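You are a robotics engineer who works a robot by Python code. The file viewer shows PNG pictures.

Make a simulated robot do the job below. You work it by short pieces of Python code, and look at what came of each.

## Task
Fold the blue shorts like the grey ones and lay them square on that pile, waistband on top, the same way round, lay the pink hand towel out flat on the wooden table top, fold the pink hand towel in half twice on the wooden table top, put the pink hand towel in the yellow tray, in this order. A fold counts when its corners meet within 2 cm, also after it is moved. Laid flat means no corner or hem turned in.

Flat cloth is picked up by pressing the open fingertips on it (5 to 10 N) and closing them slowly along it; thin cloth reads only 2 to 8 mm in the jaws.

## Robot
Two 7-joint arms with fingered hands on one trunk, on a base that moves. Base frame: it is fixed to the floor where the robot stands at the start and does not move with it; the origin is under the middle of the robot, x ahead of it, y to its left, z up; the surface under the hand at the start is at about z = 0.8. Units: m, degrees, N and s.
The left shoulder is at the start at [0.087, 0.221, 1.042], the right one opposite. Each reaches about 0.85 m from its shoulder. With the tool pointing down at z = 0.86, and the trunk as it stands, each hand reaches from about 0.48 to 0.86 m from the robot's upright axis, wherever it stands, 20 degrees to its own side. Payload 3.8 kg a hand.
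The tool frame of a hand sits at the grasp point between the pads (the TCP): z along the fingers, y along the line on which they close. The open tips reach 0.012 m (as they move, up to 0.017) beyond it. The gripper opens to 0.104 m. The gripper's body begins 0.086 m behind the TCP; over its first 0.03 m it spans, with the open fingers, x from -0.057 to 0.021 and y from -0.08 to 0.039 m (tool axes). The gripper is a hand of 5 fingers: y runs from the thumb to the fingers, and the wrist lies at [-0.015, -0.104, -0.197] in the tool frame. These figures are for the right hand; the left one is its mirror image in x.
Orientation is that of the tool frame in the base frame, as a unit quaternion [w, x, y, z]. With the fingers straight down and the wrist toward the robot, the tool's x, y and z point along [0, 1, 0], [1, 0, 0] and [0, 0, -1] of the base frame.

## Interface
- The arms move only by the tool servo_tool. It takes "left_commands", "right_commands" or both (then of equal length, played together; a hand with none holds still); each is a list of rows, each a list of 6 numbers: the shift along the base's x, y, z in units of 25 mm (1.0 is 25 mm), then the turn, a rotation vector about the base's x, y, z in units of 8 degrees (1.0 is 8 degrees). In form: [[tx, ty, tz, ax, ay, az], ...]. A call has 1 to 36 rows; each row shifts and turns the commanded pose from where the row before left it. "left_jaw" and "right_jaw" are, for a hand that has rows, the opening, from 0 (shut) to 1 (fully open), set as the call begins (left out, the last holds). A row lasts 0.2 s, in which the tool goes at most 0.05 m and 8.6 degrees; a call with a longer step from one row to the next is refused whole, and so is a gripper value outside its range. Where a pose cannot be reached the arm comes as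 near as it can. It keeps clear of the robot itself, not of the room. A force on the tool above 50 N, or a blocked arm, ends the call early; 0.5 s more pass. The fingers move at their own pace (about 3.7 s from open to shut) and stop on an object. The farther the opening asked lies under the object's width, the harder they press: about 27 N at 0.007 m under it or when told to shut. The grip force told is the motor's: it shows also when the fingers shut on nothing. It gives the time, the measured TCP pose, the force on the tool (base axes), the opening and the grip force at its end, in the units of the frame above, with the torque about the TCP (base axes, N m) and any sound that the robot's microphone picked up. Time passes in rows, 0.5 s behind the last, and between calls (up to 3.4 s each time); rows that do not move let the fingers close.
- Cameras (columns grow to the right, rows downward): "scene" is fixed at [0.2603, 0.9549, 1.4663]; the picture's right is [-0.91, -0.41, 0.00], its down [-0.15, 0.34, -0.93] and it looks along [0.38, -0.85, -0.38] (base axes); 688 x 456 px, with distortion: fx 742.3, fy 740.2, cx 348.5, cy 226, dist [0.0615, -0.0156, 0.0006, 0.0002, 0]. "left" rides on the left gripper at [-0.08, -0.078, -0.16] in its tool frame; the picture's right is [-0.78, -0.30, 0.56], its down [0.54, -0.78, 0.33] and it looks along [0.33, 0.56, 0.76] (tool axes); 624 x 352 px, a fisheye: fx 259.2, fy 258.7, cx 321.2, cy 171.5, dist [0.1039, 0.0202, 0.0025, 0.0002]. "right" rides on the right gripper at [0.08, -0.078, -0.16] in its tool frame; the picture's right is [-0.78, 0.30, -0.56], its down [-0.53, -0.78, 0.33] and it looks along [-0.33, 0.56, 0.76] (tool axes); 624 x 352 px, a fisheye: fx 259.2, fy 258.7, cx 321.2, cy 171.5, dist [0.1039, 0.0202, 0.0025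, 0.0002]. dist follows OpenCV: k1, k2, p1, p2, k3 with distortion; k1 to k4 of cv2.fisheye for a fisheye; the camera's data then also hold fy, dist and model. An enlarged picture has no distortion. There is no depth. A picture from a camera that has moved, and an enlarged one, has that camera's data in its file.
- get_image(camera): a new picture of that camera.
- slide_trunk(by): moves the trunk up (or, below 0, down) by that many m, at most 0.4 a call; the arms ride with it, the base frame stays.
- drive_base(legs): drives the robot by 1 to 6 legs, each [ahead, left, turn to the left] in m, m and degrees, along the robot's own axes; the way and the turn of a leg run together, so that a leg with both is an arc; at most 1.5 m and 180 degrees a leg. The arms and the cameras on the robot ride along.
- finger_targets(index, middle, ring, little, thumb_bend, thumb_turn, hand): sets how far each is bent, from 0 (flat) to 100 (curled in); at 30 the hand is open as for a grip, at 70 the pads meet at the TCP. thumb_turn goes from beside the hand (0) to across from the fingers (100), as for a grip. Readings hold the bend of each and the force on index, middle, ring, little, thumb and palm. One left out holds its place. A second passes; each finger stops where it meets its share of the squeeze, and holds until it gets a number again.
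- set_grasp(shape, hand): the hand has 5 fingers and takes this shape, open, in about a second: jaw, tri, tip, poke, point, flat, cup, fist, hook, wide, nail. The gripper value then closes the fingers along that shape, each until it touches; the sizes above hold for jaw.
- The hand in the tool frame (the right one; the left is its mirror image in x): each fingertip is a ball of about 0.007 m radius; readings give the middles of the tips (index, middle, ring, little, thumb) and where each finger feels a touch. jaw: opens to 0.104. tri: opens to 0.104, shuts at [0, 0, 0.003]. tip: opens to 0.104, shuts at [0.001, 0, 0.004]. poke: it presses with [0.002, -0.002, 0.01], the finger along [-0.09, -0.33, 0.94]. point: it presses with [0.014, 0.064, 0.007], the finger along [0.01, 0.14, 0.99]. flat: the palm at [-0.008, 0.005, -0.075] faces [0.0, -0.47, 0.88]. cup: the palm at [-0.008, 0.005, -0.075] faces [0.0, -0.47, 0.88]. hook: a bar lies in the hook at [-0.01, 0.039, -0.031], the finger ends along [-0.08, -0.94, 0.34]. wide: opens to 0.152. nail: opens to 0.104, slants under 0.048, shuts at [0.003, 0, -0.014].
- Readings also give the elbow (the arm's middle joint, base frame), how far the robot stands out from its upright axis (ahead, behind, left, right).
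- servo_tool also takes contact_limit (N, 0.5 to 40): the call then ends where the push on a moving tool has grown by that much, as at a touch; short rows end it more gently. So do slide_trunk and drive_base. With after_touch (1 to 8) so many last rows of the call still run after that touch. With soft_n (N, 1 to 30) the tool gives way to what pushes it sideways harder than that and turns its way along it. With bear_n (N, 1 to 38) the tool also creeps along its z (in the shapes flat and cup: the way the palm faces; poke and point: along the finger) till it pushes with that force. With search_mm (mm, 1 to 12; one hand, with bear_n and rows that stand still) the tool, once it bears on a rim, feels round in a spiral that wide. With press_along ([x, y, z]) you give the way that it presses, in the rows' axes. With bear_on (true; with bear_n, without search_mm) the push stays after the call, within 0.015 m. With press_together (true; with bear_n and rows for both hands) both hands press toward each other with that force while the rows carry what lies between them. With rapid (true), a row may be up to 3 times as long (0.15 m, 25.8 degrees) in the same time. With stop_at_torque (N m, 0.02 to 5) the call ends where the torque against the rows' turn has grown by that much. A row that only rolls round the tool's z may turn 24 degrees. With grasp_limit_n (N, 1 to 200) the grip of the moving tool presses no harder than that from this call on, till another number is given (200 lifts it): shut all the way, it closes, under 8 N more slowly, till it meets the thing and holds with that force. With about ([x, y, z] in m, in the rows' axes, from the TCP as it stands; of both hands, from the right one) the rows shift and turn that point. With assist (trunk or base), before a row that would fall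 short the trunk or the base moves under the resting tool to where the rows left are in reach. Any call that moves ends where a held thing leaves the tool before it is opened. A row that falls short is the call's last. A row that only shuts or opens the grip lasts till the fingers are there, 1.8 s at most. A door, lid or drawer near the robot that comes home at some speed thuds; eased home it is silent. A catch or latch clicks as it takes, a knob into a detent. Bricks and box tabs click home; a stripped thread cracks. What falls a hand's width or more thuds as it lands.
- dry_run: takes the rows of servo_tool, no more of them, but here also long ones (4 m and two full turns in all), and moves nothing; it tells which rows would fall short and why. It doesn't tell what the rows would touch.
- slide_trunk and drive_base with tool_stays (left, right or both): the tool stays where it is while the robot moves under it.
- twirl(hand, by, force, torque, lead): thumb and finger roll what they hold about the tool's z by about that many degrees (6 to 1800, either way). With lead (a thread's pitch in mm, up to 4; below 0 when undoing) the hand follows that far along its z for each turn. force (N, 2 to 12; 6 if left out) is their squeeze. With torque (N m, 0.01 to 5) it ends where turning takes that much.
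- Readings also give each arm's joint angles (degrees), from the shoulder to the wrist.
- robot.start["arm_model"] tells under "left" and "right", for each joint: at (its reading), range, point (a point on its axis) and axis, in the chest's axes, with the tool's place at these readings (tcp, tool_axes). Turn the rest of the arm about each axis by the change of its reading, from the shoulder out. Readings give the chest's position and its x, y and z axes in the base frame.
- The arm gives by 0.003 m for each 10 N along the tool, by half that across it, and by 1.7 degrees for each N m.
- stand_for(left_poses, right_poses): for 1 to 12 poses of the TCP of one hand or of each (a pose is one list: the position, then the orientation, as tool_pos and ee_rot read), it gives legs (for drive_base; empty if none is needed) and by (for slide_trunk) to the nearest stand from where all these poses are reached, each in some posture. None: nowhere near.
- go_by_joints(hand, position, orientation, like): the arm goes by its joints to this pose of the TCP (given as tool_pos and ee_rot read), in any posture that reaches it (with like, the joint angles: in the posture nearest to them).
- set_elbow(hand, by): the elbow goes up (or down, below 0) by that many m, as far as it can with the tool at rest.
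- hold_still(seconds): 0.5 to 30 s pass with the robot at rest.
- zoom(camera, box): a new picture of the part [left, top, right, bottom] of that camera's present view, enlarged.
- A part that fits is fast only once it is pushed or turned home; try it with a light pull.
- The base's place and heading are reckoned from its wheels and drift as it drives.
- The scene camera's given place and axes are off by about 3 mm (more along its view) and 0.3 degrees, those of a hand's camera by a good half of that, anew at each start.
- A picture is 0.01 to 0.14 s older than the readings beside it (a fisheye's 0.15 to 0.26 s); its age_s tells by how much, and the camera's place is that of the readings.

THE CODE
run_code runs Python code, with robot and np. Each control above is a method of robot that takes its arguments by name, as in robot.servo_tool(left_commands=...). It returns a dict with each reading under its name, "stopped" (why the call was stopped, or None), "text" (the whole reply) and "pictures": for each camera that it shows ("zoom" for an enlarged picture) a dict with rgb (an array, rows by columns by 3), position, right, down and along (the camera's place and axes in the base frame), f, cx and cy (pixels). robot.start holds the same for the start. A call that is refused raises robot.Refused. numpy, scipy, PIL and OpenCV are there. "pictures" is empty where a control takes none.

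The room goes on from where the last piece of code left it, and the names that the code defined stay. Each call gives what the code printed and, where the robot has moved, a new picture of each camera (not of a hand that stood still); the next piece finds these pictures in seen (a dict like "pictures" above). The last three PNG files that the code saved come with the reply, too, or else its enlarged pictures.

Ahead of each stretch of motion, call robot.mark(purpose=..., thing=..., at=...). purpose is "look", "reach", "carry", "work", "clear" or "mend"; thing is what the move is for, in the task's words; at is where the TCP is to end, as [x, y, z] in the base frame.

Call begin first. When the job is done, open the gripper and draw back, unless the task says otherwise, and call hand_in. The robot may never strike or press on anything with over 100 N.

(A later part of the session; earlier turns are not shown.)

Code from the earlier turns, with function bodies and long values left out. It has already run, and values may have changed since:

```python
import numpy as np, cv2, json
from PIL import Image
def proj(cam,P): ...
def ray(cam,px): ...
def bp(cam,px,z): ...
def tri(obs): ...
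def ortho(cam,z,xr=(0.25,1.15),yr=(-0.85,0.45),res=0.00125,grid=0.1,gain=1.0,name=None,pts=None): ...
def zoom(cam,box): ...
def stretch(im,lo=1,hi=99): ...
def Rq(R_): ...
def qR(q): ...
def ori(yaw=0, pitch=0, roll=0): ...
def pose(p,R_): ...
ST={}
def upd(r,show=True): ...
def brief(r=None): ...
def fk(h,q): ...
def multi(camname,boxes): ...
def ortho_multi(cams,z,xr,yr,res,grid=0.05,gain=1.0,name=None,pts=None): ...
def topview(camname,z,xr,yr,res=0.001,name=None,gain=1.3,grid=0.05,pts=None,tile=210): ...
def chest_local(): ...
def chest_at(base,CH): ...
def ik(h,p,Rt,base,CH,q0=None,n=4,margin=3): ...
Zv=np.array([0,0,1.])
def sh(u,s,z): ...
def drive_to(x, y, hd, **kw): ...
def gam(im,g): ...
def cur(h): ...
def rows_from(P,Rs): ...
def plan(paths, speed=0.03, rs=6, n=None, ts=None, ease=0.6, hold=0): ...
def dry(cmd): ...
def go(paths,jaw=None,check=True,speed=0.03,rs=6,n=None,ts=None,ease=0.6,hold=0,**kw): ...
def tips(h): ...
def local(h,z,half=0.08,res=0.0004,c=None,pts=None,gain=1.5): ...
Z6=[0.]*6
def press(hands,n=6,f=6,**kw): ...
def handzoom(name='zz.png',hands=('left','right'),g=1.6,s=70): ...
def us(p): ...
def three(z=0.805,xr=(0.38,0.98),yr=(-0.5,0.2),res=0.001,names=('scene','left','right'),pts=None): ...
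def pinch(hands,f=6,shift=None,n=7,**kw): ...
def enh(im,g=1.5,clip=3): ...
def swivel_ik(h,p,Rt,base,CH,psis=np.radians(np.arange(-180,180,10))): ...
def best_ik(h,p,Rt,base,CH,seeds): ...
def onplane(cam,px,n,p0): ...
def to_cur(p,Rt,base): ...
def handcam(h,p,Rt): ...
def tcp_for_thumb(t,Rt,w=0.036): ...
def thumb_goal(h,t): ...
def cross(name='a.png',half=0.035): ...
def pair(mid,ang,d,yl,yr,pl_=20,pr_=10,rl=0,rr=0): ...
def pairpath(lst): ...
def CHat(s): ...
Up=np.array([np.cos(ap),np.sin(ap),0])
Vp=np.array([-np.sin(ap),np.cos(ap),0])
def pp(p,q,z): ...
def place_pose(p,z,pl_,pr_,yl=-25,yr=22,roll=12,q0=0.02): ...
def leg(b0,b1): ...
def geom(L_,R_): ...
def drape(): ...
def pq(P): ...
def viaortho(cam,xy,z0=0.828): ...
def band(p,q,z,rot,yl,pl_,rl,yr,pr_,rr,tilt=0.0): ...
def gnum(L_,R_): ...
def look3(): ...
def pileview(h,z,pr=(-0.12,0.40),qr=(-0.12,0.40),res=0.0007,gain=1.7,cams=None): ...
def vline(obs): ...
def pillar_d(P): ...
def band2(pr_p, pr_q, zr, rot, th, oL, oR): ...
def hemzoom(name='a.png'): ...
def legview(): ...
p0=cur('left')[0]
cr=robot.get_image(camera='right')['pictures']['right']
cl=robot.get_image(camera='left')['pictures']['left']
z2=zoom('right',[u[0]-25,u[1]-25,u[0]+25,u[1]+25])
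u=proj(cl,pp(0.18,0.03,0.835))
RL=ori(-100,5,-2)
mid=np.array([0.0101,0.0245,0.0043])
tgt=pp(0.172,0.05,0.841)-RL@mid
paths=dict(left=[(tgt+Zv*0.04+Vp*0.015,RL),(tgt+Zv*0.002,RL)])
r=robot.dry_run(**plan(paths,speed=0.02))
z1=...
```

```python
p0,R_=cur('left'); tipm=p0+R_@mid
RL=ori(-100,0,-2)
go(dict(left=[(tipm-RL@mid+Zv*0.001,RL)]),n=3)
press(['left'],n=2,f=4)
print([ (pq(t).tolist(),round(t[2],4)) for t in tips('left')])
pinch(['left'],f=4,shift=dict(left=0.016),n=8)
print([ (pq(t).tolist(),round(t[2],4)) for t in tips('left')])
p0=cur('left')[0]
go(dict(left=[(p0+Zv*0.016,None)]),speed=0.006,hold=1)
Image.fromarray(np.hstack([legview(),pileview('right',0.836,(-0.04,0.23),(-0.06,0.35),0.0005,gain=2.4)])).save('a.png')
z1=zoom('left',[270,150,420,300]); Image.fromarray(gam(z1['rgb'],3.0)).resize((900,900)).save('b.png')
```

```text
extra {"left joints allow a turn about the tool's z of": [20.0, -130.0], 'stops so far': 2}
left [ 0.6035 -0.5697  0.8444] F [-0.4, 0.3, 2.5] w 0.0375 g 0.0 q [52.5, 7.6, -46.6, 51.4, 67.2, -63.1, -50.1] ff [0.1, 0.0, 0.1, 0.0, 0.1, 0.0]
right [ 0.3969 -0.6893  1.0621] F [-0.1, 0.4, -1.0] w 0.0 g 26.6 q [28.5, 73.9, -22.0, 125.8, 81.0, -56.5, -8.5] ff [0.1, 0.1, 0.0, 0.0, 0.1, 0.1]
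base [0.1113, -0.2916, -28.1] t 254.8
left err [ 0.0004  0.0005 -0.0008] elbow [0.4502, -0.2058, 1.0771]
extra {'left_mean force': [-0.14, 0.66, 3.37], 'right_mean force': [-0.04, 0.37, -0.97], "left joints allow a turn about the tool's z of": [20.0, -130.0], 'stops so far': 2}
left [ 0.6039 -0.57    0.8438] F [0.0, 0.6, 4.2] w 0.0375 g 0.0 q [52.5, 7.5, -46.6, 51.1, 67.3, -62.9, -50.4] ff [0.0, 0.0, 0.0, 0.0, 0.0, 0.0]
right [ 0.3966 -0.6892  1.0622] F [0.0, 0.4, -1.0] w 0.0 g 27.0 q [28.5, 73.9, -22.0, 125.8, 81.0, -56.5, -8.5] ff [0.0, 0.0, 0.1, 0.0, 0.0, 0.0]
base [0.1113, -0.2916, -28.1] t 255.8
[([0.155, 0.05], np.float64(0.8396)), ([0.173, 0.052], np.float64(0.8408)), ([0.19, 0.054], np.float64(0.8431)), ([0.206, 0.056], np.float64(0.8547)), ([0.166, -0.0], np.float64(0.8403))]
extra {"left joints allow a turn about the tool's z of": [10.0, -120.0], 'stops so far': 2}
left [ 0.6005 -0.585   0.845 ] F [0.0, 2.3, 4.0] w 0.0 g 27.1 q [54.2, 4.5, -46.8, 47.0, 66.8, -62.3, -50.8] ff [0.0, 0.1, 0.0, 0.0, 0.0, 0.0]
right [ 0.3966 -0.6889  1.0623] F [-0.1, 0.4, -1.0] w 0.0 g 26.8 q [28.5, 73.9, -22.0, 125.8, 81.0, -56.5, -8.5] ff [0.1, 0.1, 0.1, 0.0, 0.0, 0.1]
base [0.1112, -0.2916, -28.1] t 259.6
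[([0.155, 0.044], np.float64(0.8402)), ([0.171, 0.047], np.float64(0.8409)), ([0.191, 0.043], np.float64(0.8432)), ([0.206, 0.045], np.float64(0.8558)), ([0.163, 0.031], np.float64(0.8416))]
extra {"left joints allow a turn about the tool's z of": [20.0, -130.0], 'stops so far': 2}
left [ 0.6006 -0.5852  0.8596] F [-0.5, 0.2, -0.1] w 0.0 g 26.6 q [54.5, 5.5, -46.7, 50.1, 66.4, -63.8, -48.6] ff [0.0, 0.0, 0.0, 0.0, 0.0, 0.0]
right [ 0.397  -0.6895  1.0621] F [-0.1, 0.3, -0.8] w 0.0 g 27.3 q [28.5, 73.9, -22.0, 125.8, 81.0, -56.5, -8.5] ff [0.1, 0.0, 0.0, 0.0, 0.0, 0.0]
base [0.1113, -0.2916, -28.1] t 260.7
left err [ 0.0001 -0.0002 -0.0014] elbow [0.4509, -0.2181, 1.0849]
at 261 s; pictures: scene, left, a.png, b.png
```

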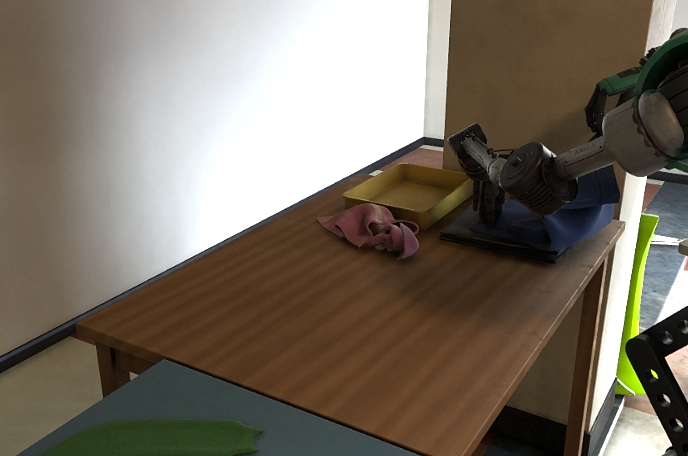

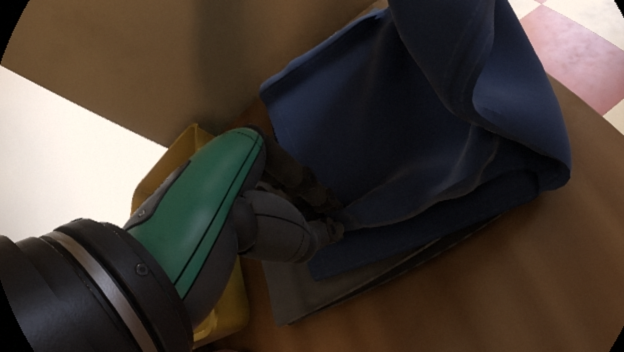

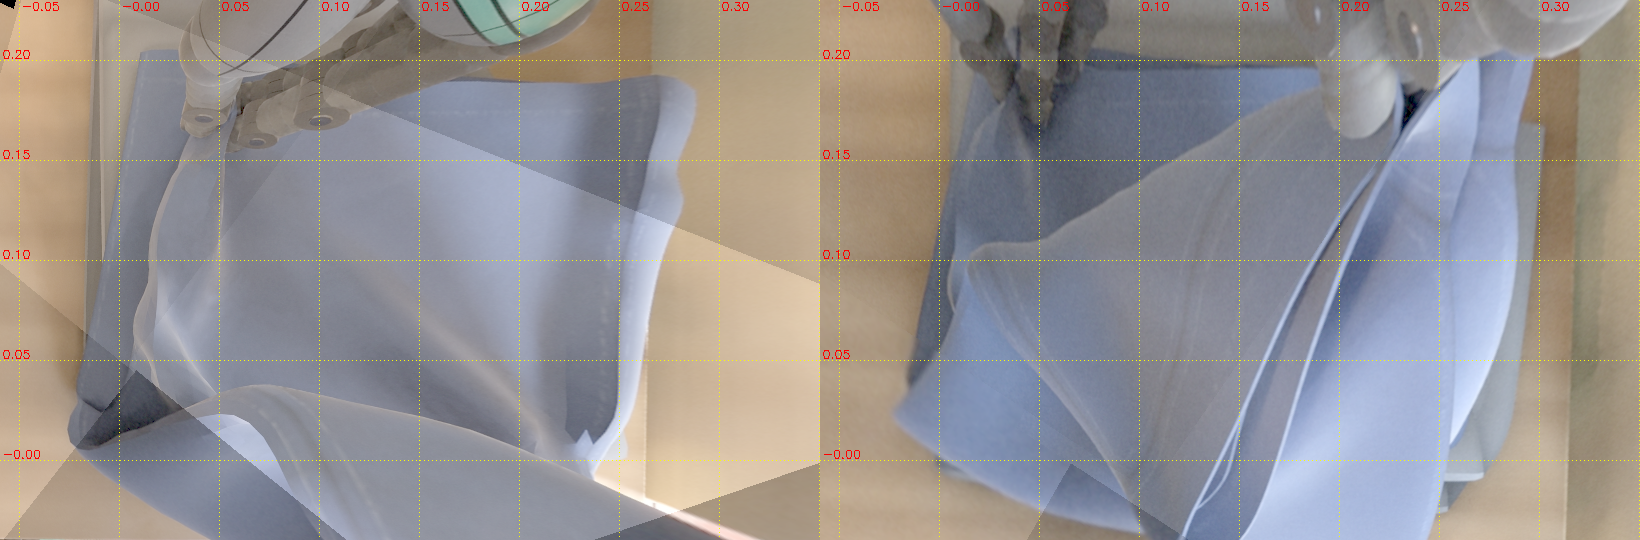

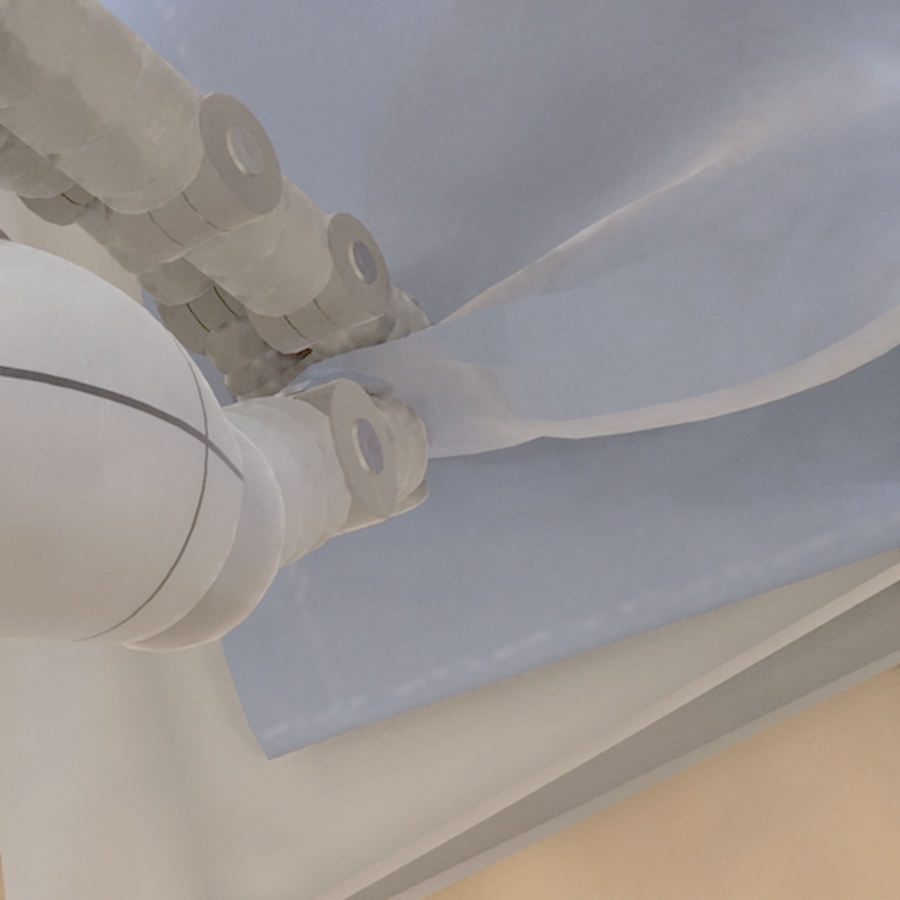

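```python
z3=zoom('scene',[460,190,540,245]); Image.fromarray(enh(gam(z3['rgb'],2.2))).resize((1376,int(1376*z3['rgb'].shape[0]/z3['rgb'].shape[1])),Image.BICUBIC).save('a.png')
```

```text
at 261 s; pictures: a.png
```

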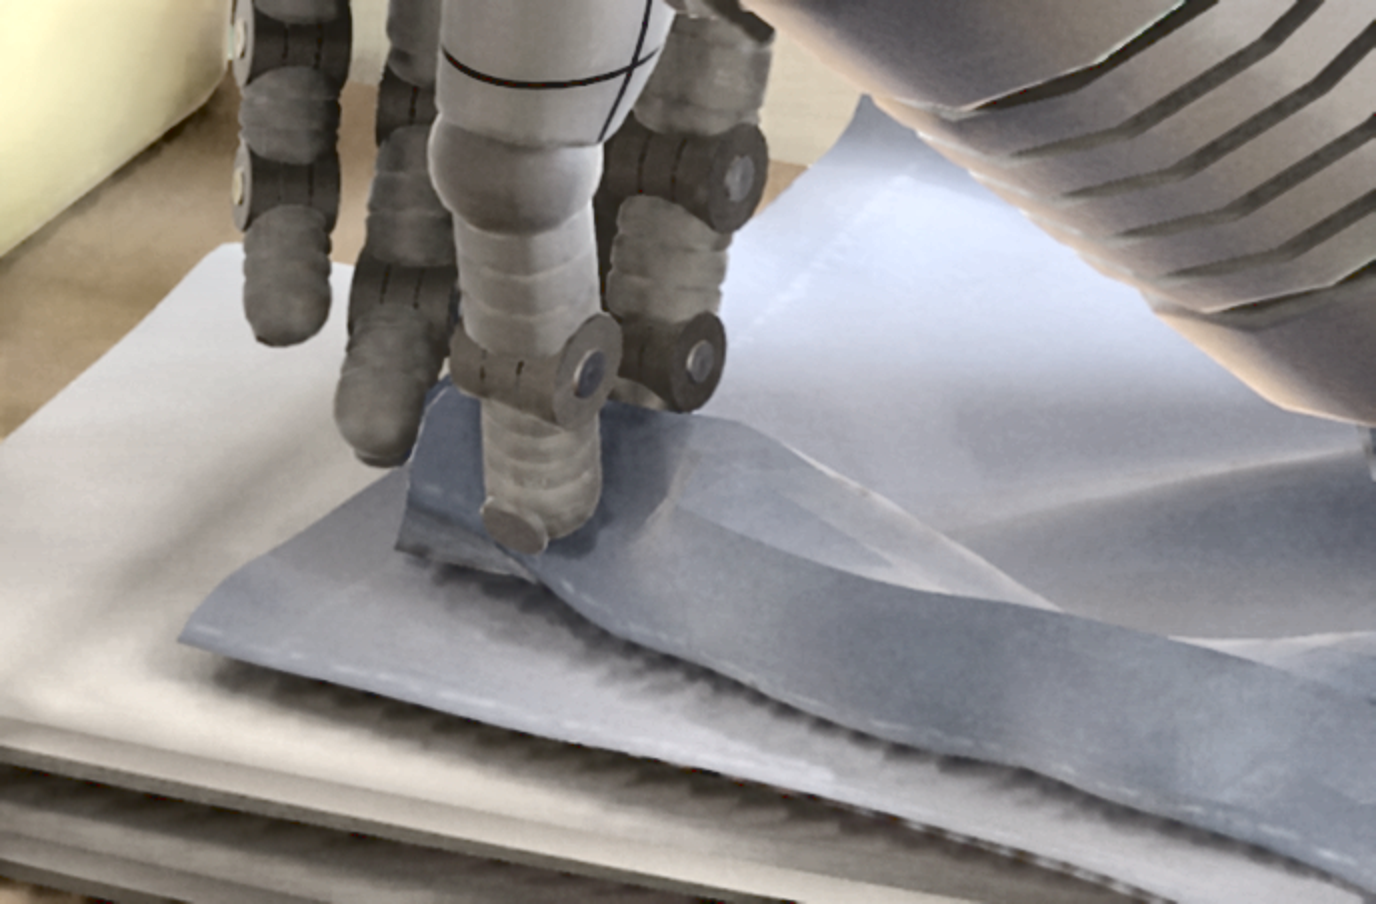

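```python
p0=cur('left')[0]
go(dict(left=[(p0+Vp*0.02-Zv*0.002-Up*0.002,None),(p0+Vp*0.026-Zv*0.011-Up*0.002,None)]),speed=0.006,hold=1)
z3=zoom('scene',[460,190,540,245]); im1=np.array(Image.fromarray(enh(gam(z3['rgb'],2.2))).resize((900,591),Image.BICUBIC))
upd(robot.servo_tool(left_commands=[list(map(float,Vp*0.001/0.025))+[0,0,0]]*3+[Z6],left_jaw=0.25),False)
p0=cur('left')[0]
go(dict(left=[(p0+Zv*0.035+Vp*0.003,None),(pp(0.15,-0.03,0.96),ori(-85,5,-8))]),speed=0.02,jaw=dict(left=0.35),hold=1)
z3=zoom('scene',[460,190,540,245]); im2=np.array(Image.fromarray(enh(gam(z3['rgb'],2.2))).resize((900,591),Image.BICUBIC))
Image.fromarray(np.hstack([im1,im2])).save('b.png')
Image.fromarray(np.hstack([legview(),pileview('right',0.836,(-0.04,0.23),(-0.06,0.35),0.0005,gain=2.4)])).save('a.png')
```

```text
extra {"left joints allow a turn about the tool's z of": [20.0, -140.0], 'stops so far': 2}
left [ 0.6011 -0.5595  0.85  ] F [0.5, 0.0, 3.0] w 0.0 g 26.7 q [50.8, 10.0, -46.0, 56.3, 66.6, -64.4, -48.2] ff [0.0, 0.1, 0.0, 0.0, 0.0, 0.0]
right [ 0.3968 -0.6893  1.0622] F [0.0, 0.3, -1.0] w 0.0 g 27.0 q [28.5, 73.9, -22.0, 125.8, 81.0, -56.5, -8.5] ff [0.0, 0.0, 0.0, 0.0, 0.1, 0.1]
base [0.1113, -0.2916, -28.1] t 262.3
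left err [-0.0001 -0.0004  0.0014] elbow [0.4509, -0.1921, 1.071]
extra {"left joints allow a turn about the tool's z of": [70.0, -110.0], 'stops so far': 2}
left [ 0.5955 -0.5138  0.9601] F [-0.5, 0.0, -0.1] w 0.0357 g 0.0 q [45.5, 23.7, -38.1, 86.2, 65.2, -71.4, -20.6] ff [0.0, 0.0, 0.1, 0.0, 0.0, 0.0]
right [ 0.397  -0.6895  1.062 ] F [0.1, 0.3, -0.9] w 0.0 g 27.2 q [28.5, 73.9, -22.0, 125.8, 81.0, -56.5, -8.5] ff [0.0, 0.0, 0.0, 0.0, 0.0, 0.0]
base [0.1113, -0.2916, -28.1] t 265.7
left err [ 0.0002 -0.0005  0.0001] elbow [0.461, -0.1169, 1.064]
at 266 s; pictures: scene, left, b.png, a.png
```

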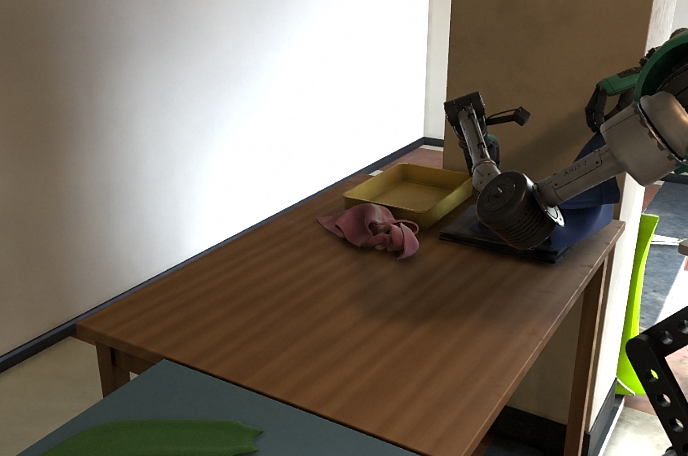

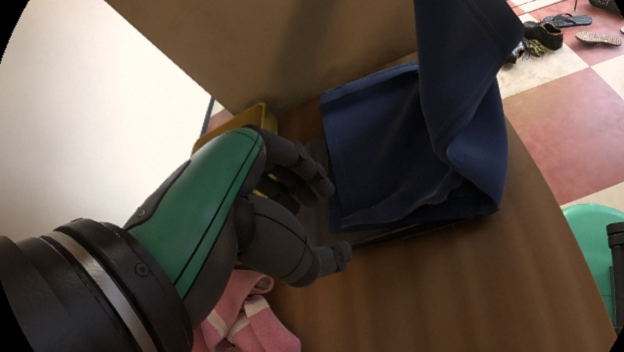

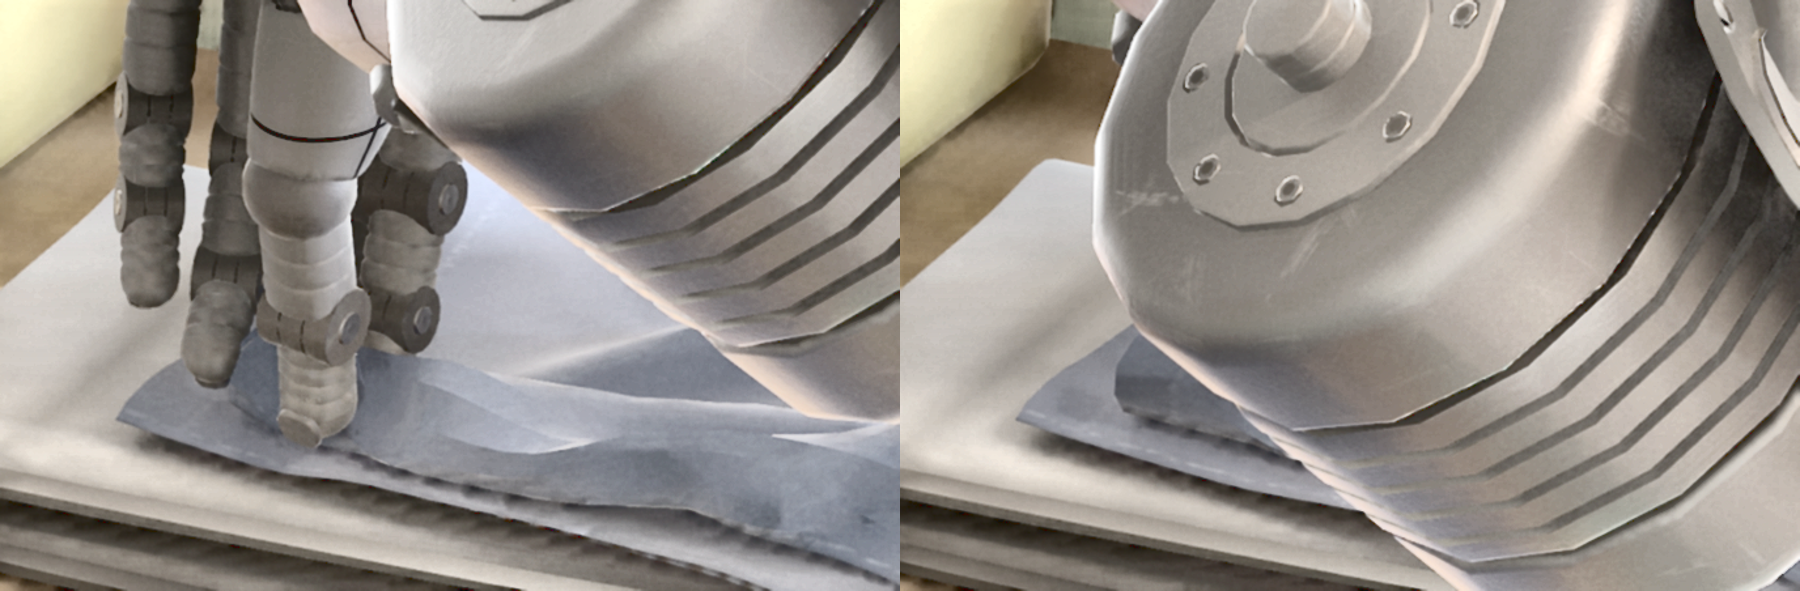

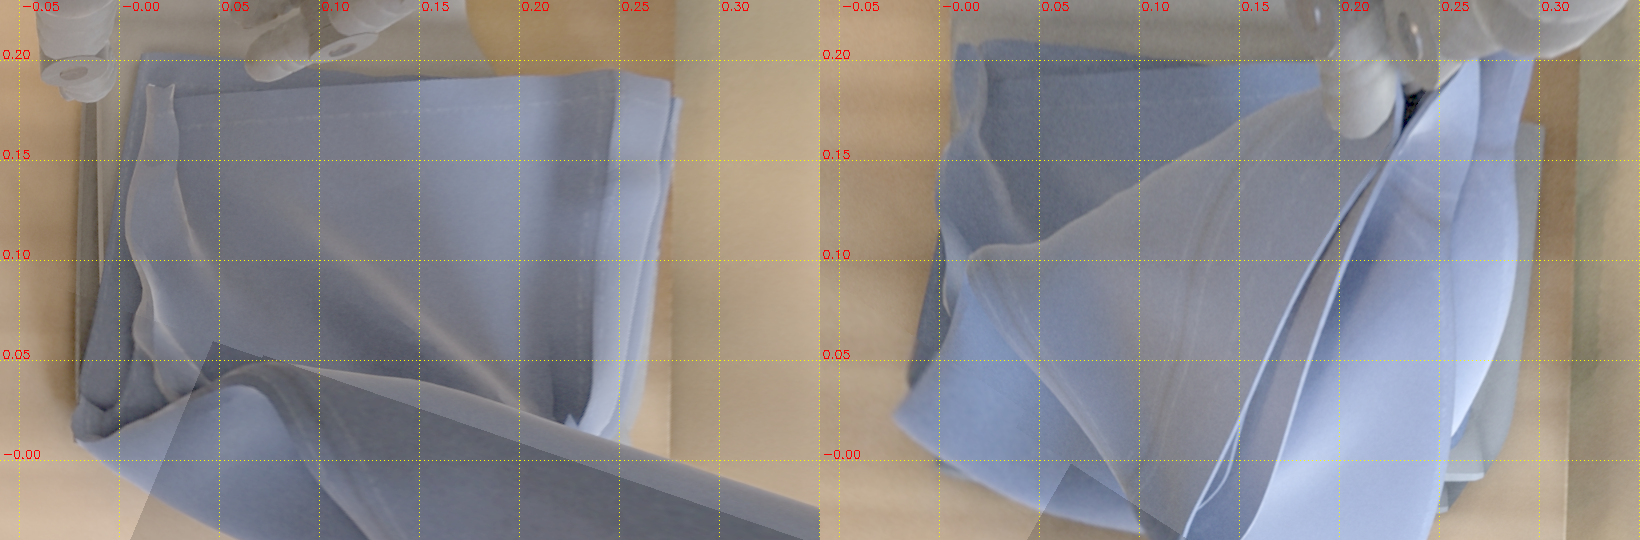

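```python
tL=(pp(0.10,-0.15,1.07),ori(-70,8,-8))
tR=(pp(0.04,0.168,1.045),ori(18,10,-6))
paths=dict(left=[tL],right=[tR])
r=robot.dry_run(**plan(paths,speed=0.025)); print(r['text'][:100])
robot.mark(purpose='work',thing='blue shorts',at=[float(v) for v in pp(0.258,0.168,0.865)])
go(paths,speed=0.025)
r=upd(robot.slide_trunk(by=-0.11,tool_stays='right')); print(r['stopped'],ST['trunk travel left (down, up)'])
wp=[(pp(0.125,0.17,0.965),ori(15,12,-4)),(pp(0.195,0.17,0.90),ori(12,12,-3)),(pp(0.245,0.168,0.872),ori(10,12,-2))]
r=robot.dry_run(**plan(dict(right=wp),speed=0.018)); print(r['text'][:300])
if 'every row is in reach' in r['text']:
    go(dict(right=wp),speed=0.018,hold=1)
    Image.fromarray(np.hstack([pileview(h,0.84,(-0.08,0.32),(-0.07,0.35),0.0005,gain=2.2) for h in('left','right')])).save('a.png')
```

```text
every row is in reach
left fingertips at the last pose, as now bent (base frame): [[0.56, -0.415, 1.
extra {"left joints allow a turn about the tool's z of": [180.0, -150.0], "right joints allow a turn about the tool's z of": [160.0, -170.0], 'stops so far': 2}
left [ 0.5571 -0.3889  1.0696] F [-0.5, 0.2, -0.1] w 0.0357 g 0.2 q [33.0, 47.4, -20.9, 123.0, 69.6, -76.3, 6.1] ff [0.0, 0.0, 0.0, 0.0, 0.0, 0.1]
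right [ 0.4659 -0.6985  1.0456] F [-0.3, 0.0, -0.8] w 0.0 g 27.0 q [39.0, 57.3, -30.8, 113.7, 70.3, -61.7, -9.4] ff [0.0, 0.0, 0.0, 0.1, 0.0, 0.0]
base [0.1113, -0.2916, -28.1] t 268.0
left err [-0.0005 -0.     -0.0004] elbow [0.4439, 0.0142, 1.0861]
right err [0.0001 0.0007 0.0006] elbow [0.0201, -0.766, 1.1273]
extra {'stops so far': 2}
left [ 0.5573 -0.389   0.9606] F [-0.4, 0.3, 0.0] w 0.0357 g 0.0 q [36.5, 53.4, -19.5, 129.8, 72.0, -73.9, 10.3] ff [0.1, 0.1, 0.0, 0.0, 0.0, 0.0]
right [ 0.4656 -0.6985  1.0464] F [-0.5, 0.2, -0.9] w 0.0 g 27.1 q [57.0, 57.7, -24.4, 118.7, 77.8, -77.1, -2.2] ff [0.0, 0.0, 0.1, 0.1, 0.0, 0.0]
base [0.1113, -0.2916, -28.1] t 270.2
None [-0.213, 0.243]
every row is in reach
right fingertips at the last pose, as now bent (base frame): [[0.673, -0.711, 0.869], [0.689, -0.728, 0.867], [0.678, -0.747, 0.872], [0.68, -0.762, 0.885], [0.678, -0.722, 0.873]]
extra {"right joints allow a turn about the tool's z of": [120.0, -50.0], 'stops so far': 2}
left [ 0.5571 -0.389   0.96  ] F [-0.4, 0.3, 0.1] w 0.0357 g 0.1 q [36.4, 53.3, -19.5, 129.7, 72.0, -73.8, 10.2] ff [0.1, 0.0, 0.0, 0.0, 0.1, 0.0]
right [ 0.67   -0.7198  0.8705] F [-1.2, 0.2, 0.1] w 0.0 g 27.0 q [62.0, 25.1, -41.4, 70.5, 57.2, -54.4, -15.3] ff [0.1, 0.0, 0.0, 0.0, 0.0, 0.0]
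base [0.1113, -0.2916, -28.1] t 274.3
right err [ 0.0002  0.0001 -0.0015] elbow [0.2062, -0.7169, 0.9871]
at 274 s; pictures: scene, right, left, a.png
```

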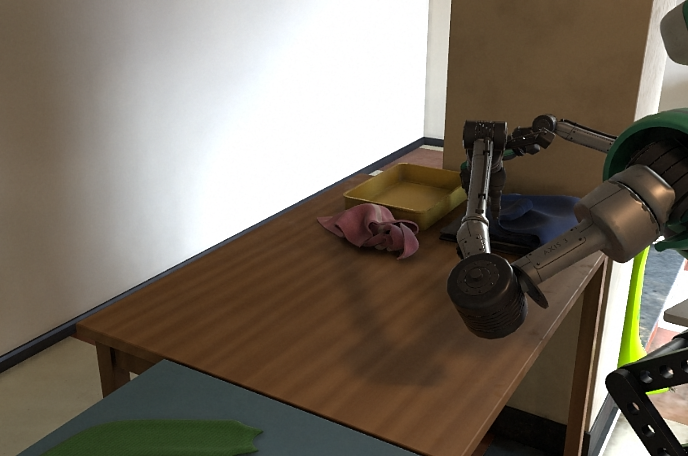

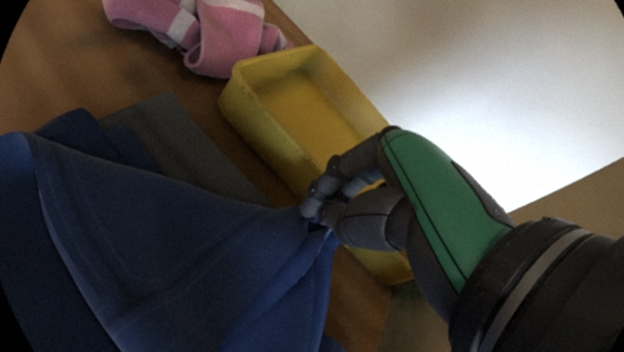

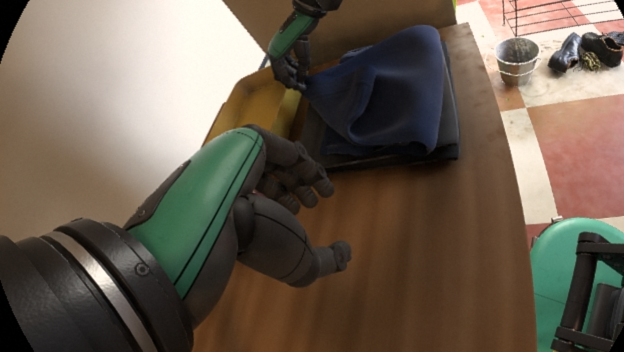

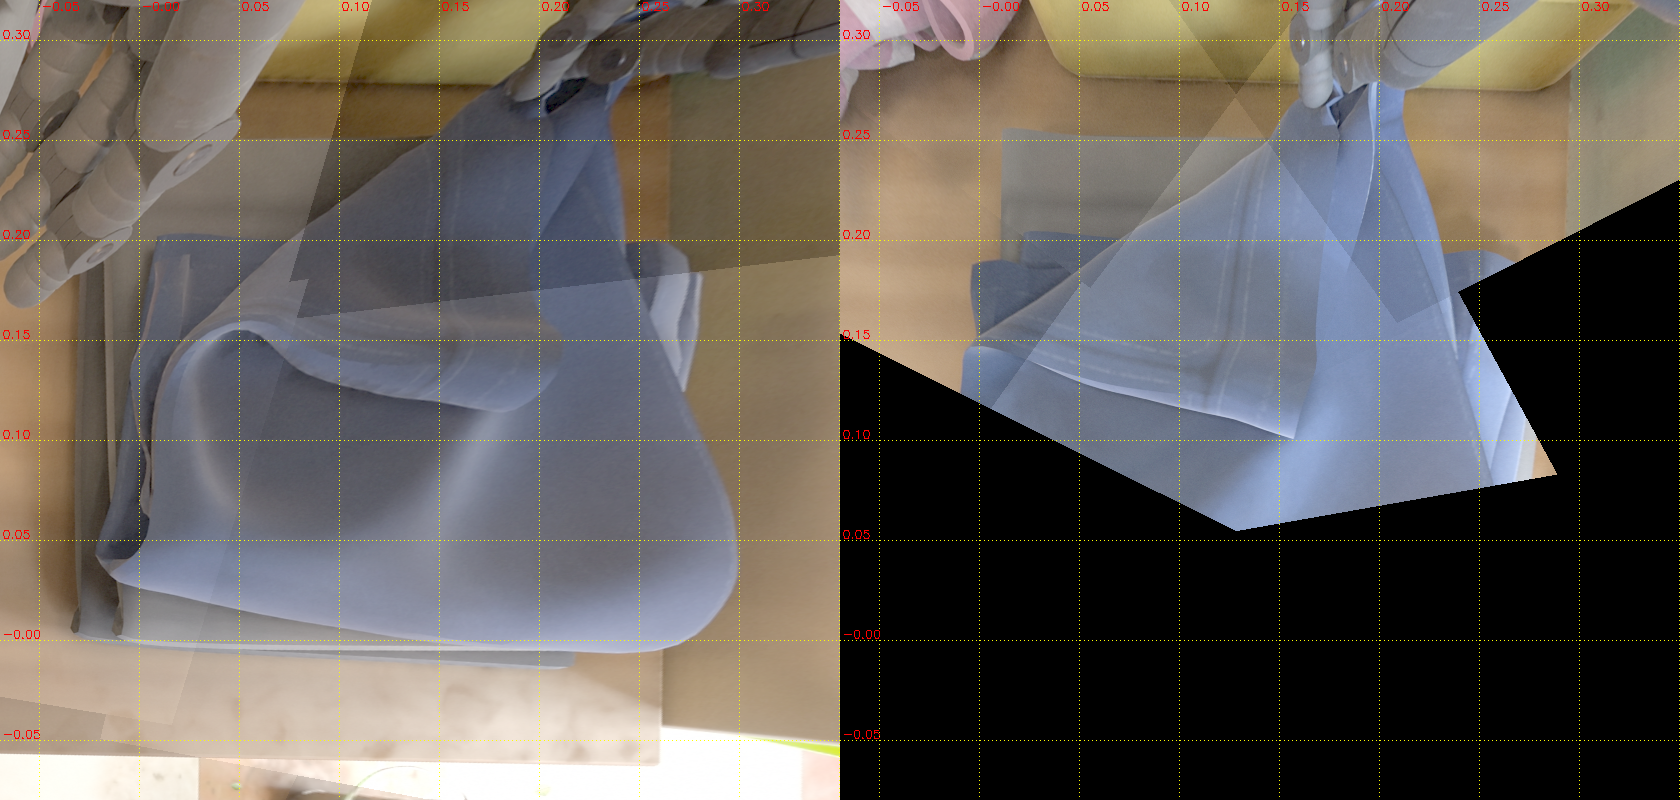

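```python
wp=[(pp(0.256,0.165,0.856),ori(14,10,-2)),(pp(0.257,0.165,0.845),ori(14,8,-2))]
r=robot.dry_run(**plan(dict(right=wp),speed=0.008)); assert 'every row is in reach' in r['text'],r['text']
go(dict(right=wp),speed=0.008)
robot.mark(purpose='reach',thing='blue shorts',at=[float(v) for v in pp(0.11,0.15,0.95)])
upd(robot.servo_tool(right_commands=[Z6]*3,right_jaw=0.2),False)
wp=[(pp(0.255,0.165,0.895),ori(16,8,-2)),(pp(0.20,0.16,0.95),ori(25,4,-3)),(pp(0.125,0.15,0.96),ori(32,0,-3))]
go(dict(right=wp),speed=0.022,jaw=dict(right=0.3),hold=1)
def both(z=0.845,name='a.png'):
    Image.fromarray(np.hstack([pileview(h,z,(-0.08,0.32),(-0.07,0.35),0.0005,gain=2.2) for h in('left','right')])).save(name)
both()
```

```text
extra {"right joints allow a turn about the tool's z of": [110.0, -30.0], 'stops so far': 2}
left [ 0.5566 -0.3887  0.96  ] F [-0.5, 0.2, 0.1] w 0.0357 g 0.1 q [36.4, 53.3, -19.6, 129.7, 72.0, -73.8, 10.2] ff [0.1, 0.0, 0.0, 0.1, 0.0, 0.1]
right [ 0.683  -0.7179  0.8499] F [-0.7, 0.0, 6.3] w 0.0 g 27.1 q [66.5, 19.5, -42.8, 58.1, 60.9, -56.3, -24.3] ff [0.1, 0.0, 0.0, 0.0, 0.1, 0.0]
base [0.1113, -0.2916, -28.1] t 276.0
right err [0.001  0.0002 0.0049] elbow [0.2349, -0.701, 1.001]
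extra {"right joints allow a turn about the tool's z of": [210.0, -90.0], 'stops so far': 2}
left [ 0.5572 -0.389   0.9599] F [-0.4, 0.4, 0.0] w 0.0357 g 0.1 q [36.4, 53.3, -19.5, 129.7, 72.0, -73.8, 10.2] ff [0.0, 0.0, 0.1, 0.0, 0.1, 0.0]
right [ 0.5507 -0.6901  0.9545] F [-0.2, -0.2, 0.1] w 0.0306 g 0.2 q [64.5, 36.7, -37.4, 91.8, 72.7, -83.0, -23.7] ff [0.1, 0.1, 0.0, 0.1, 0.1, 0.0]
base [0.1113, -0.2916, -28.1] t 281.4
right err [-0.0015 -0.0002 -0.0055] elbow [0.167, -0.756, 1.014]
at 281 s; pictures: scene, right, a.png
```

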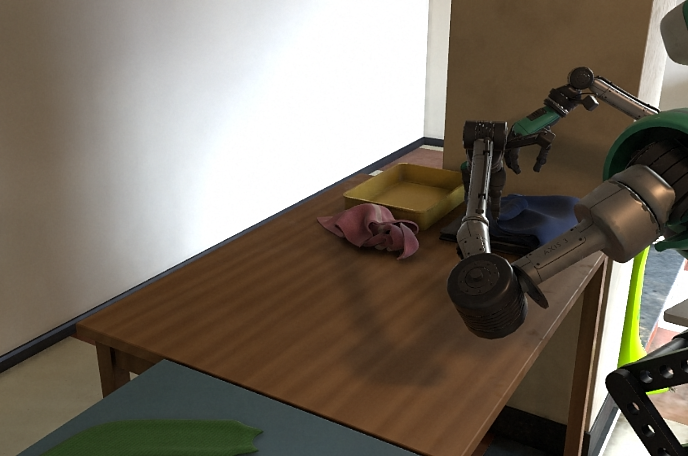

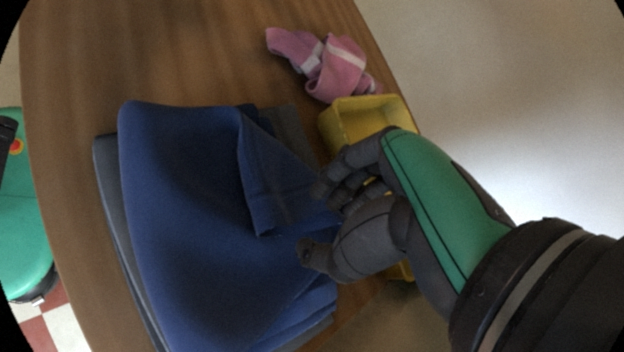

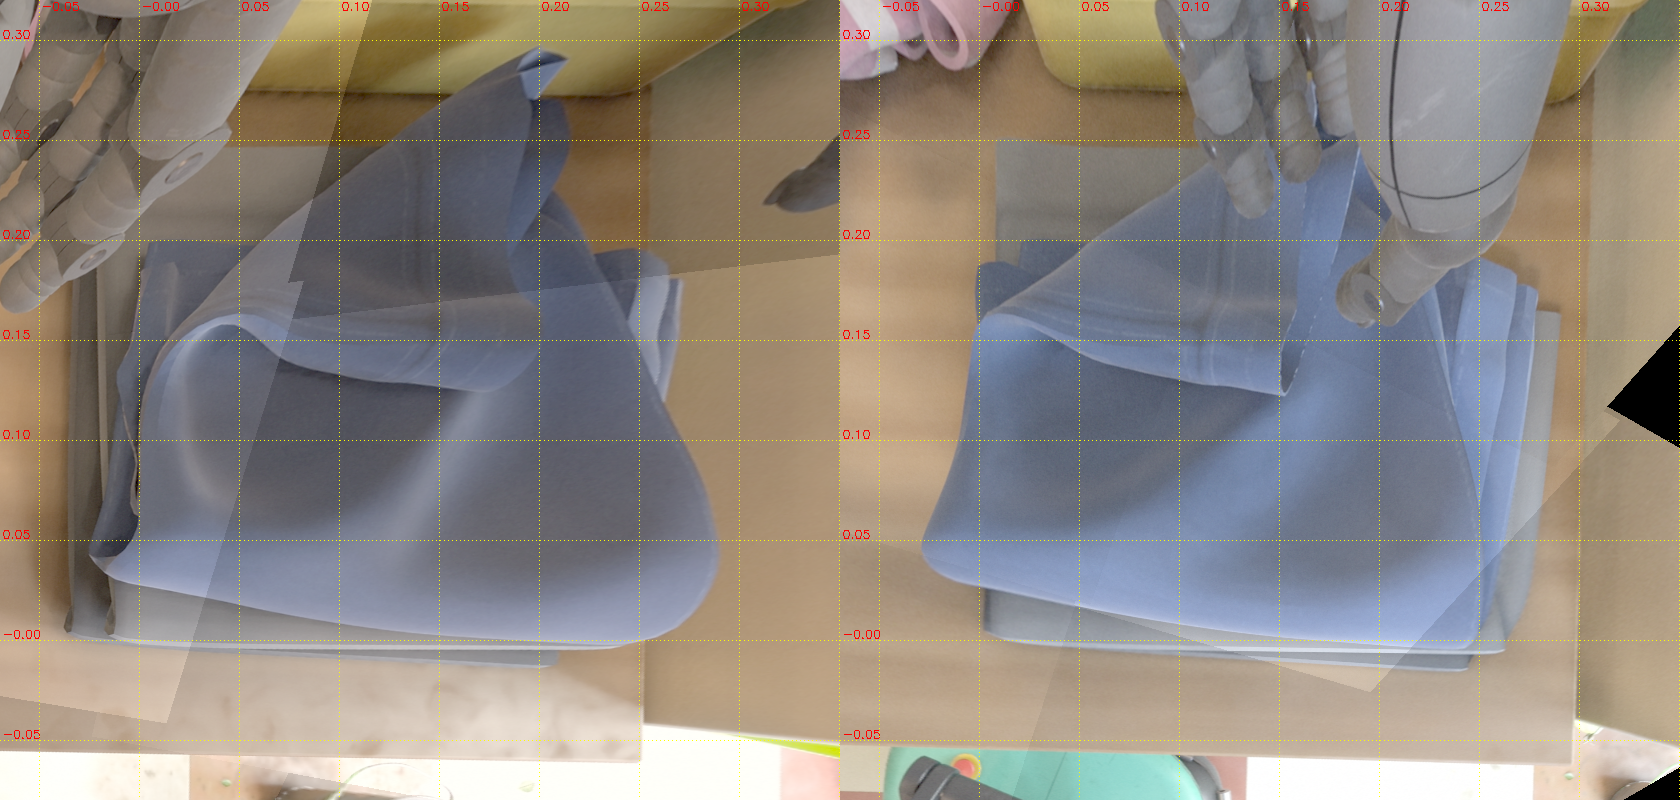

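```python
cr=robot.get_image(camera='right')['pictures']['right']; cl=robot.get_image(camera='left')['pictures']['left']
def tri2(a,b,z=0.845):
    # the same point, read in the left and the right top view made for height z
    return tri([(cl,proj(cl,pp(a[0],a[1],z))),(cr,proj(cr,pp(b[0],b[1],z)))])
P,res=tri2((0.126,0.183),(0.123,0.153)); print(pq(P),P[2],res)
P2,res=tri2((0.295,0.20),(0.28,0.17)); print(pq(P2),P2[2],res)
c=pq(P); n_=np.array([0.75,-0.66])
RR=ori(35,-3,0)
tipc=np.array([-0.002,0.022,0.0038])
f=c+0.032*n_
tgt=pp(f[0],f[1],0.852)-RR@tipc
print(pq(tgt),tgt[2])
paths=dict(right=[(tgt+Zv*0.035,RR),(tgt,RR)])
r=robot.dry_run(**plan(paths,speed=0.015)); print(r['text'][:300])
go(paths,speed=0.015,contact_limit=3)
print([ (pq(t).tolist(),round(t[2],4)) for t in tips('right')])
z1=zoom('right',[220,130,400,310]); z2=zoom('left',[300,40,460,170])
Image.fromarray(np.hstack([gam(z1['rgb'],2.4),gam(z2['rgb'],2.4)])).save('a.png')
```

```text
[0.115 0.151] 0.8664502042936636 [np.float64(0.001229871872226687), np.float64(0.0012298718722268099)]
[0.269 0.168] 0.8628020296978747 [np.float64(0.004938134930970127), np.float64(0.004938134930970039)]
[0.121 0.143] 0.8569461832694121
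every row is in reach
right fingertips at the last pose, as now bent (base frame): [[0.565, -0.665, 0.851], [0.574, -0.679, 0.851], [0.585, -0.692, 0.855], [0.595, -0.703, 0.867], [0.531, -0.696, 0.855]]
STOPPED: stopped in row 9 (right hand): the force on the tool changed by as much as was asked; the commanded pose now lies on the row's line, as far along as the tool got
extra {"right joints allow a turn about the tool's z of": [200.0, -80.0], 'stops so far': 2, 'stopped in row 9 (right hand)': "the force on the tool changed by as much as was asked; the commanded pose now lies on the row's line, as far along as the tool got"}
left [ 0.5569 -0.389   0.9599] F [-0.4, 0.2, 0.1] w 0.0357 g 0.1 q [36.4, 53.3, -19.5, 129.7, 72.0, -73.8, 10.2] ff [0.0, 0.0, 0.1, 0.1, 0.0, 0.1]
right [ 0.5497 -0.6828  0.8607] F [-0.9, -0.8, 2.9] w 0.0312 g 0.0 q [58.3, 35.3, -41.7, 86.2, 72.4, -76.8, -31.3] ff [0.0, 0.1, 0.0, 0.0, 0.0, 0.0]
base [0.1113, -0.2916, -28.1] t 286.2
right err [ 0.0005 -0.0007  0.0038] elbow [0.1599, -0.744, 0.9878]
[([0.134, 0.124], np.float64(0.8545)), ([0.146, 0.136], np.float64(0.8561)), ([0.158, 0.149], np.float64(0.8592)), ([0.169, 0.16], np.float64(0.8716)), ([0.104, 0.159], np.float64(0.8586))]
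at 286 s; pictures: scene, right, a.png
```

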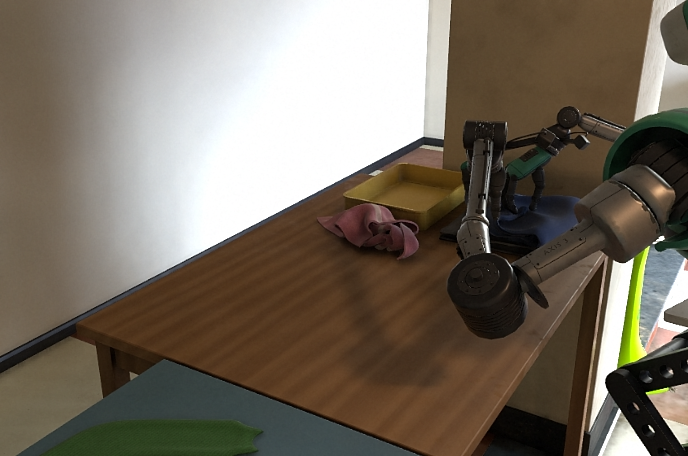

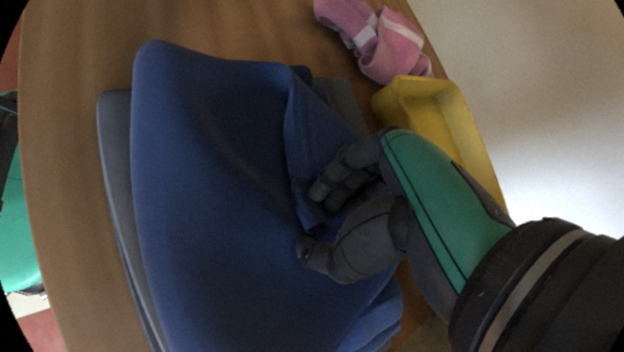

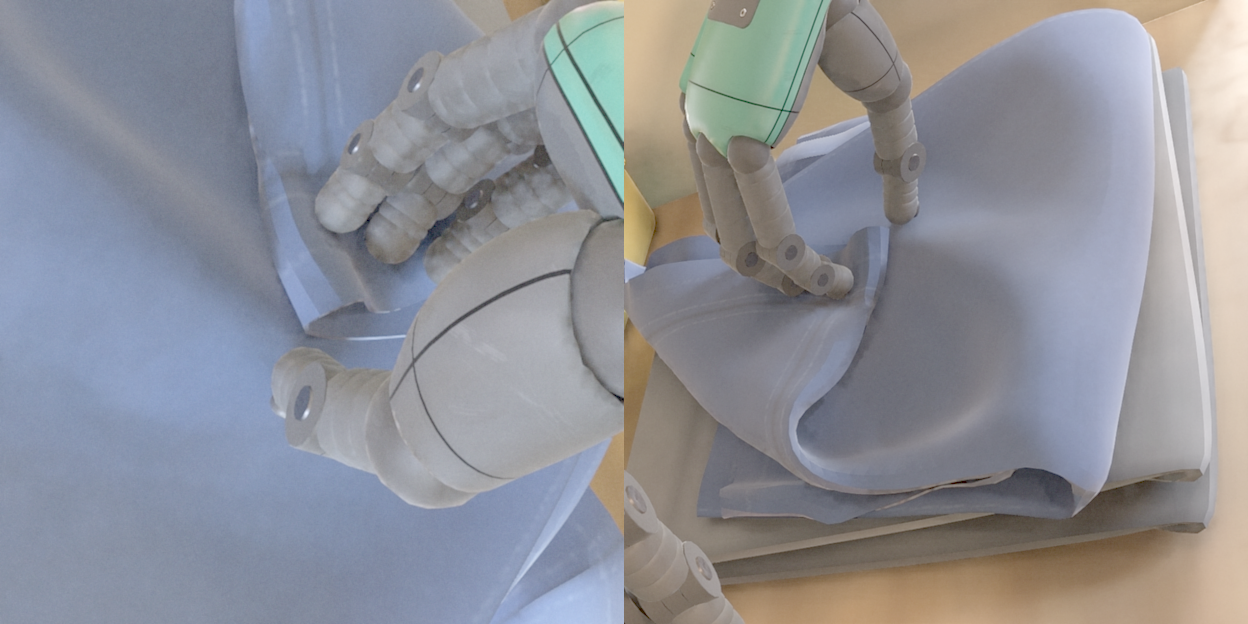

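```python
robot.mark(purpose='work',thing='blue shorts',at=[float(v) for v in pp(0.25,0.0,0.855)])
pinch(['right'],f=3,shift=dict(right=0.009),n=8)
p0=cur('right')[0]
go(dict(right=[(p0+Zv*0.04+Up*0.012+Vp*0.015,None)]),speed=0.012,hold=1)
z1=zoom('right',[220,130,400,310]); z2=zoom('left',[300,30,470,170])
Image.fromarray(np.hstack([gam(z1['rgb'],2.4),gam(z2['rgb'],2.4)])).save('a.png')
```

```text
extra {"right joints allow a turn about the tool's z of": [190.0, -70.0], 'stops so far': 2}
left [ 0.5566 -0.3891  0.9601] F [-0.4, 0.3, 0.0] w 0.0357 g 0.0 q [36.4, 53.3, -19.5, 129.7, 72.0, -73.8, 10.2] ff [0.0, 0.0, 0.0, 0.0, 0.0, 0.1]
right [ 0.5559 -0.6777  0.8585] F [-1.6, -1.6, 3.0] w 0.0 g 26.4 q [58.9, 33.9, -42.4, 85.0, 71.6, -76.7, -31.1] ff [0.1, 0.1, 0.0, 0.0, 0.0, 0.1]
base [0.1113, -0.2916, -28.2] t 289.9
extra {"right joints allow a turn about the tool's z of": [190.0, -70.0], 'stops so far': 2}
left [ 0.5572 -0.389   0.9599] F [-0.4, 0.4, -0.2] w 0.0357 g 0.0 q [36.4, 53.3, -19.5, 129.7, 72.0, -73.8, 10.2] ff [0.0, 0.0, 0.1, 0.0, 0.0, 0.1]
right [ 0.5707 -0.6635  0.8979] F [-0.6, -0.1, 0.2] w 0.0 g 26.6 q [63.6, 31.1, -42.4, 84.4, 71.4, -80.4, -27.8] ff [0.0, 0.1, 0.0, 0.0, 0.1, 0.0]
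base [0.1113, -0.2916, -28.1] t 291.4
right err [ 0.0013  0.0005 -0.0006] elbow [0.188, -0.738, 1.001]
at 291 s; pictures: scene, right, a.png
```

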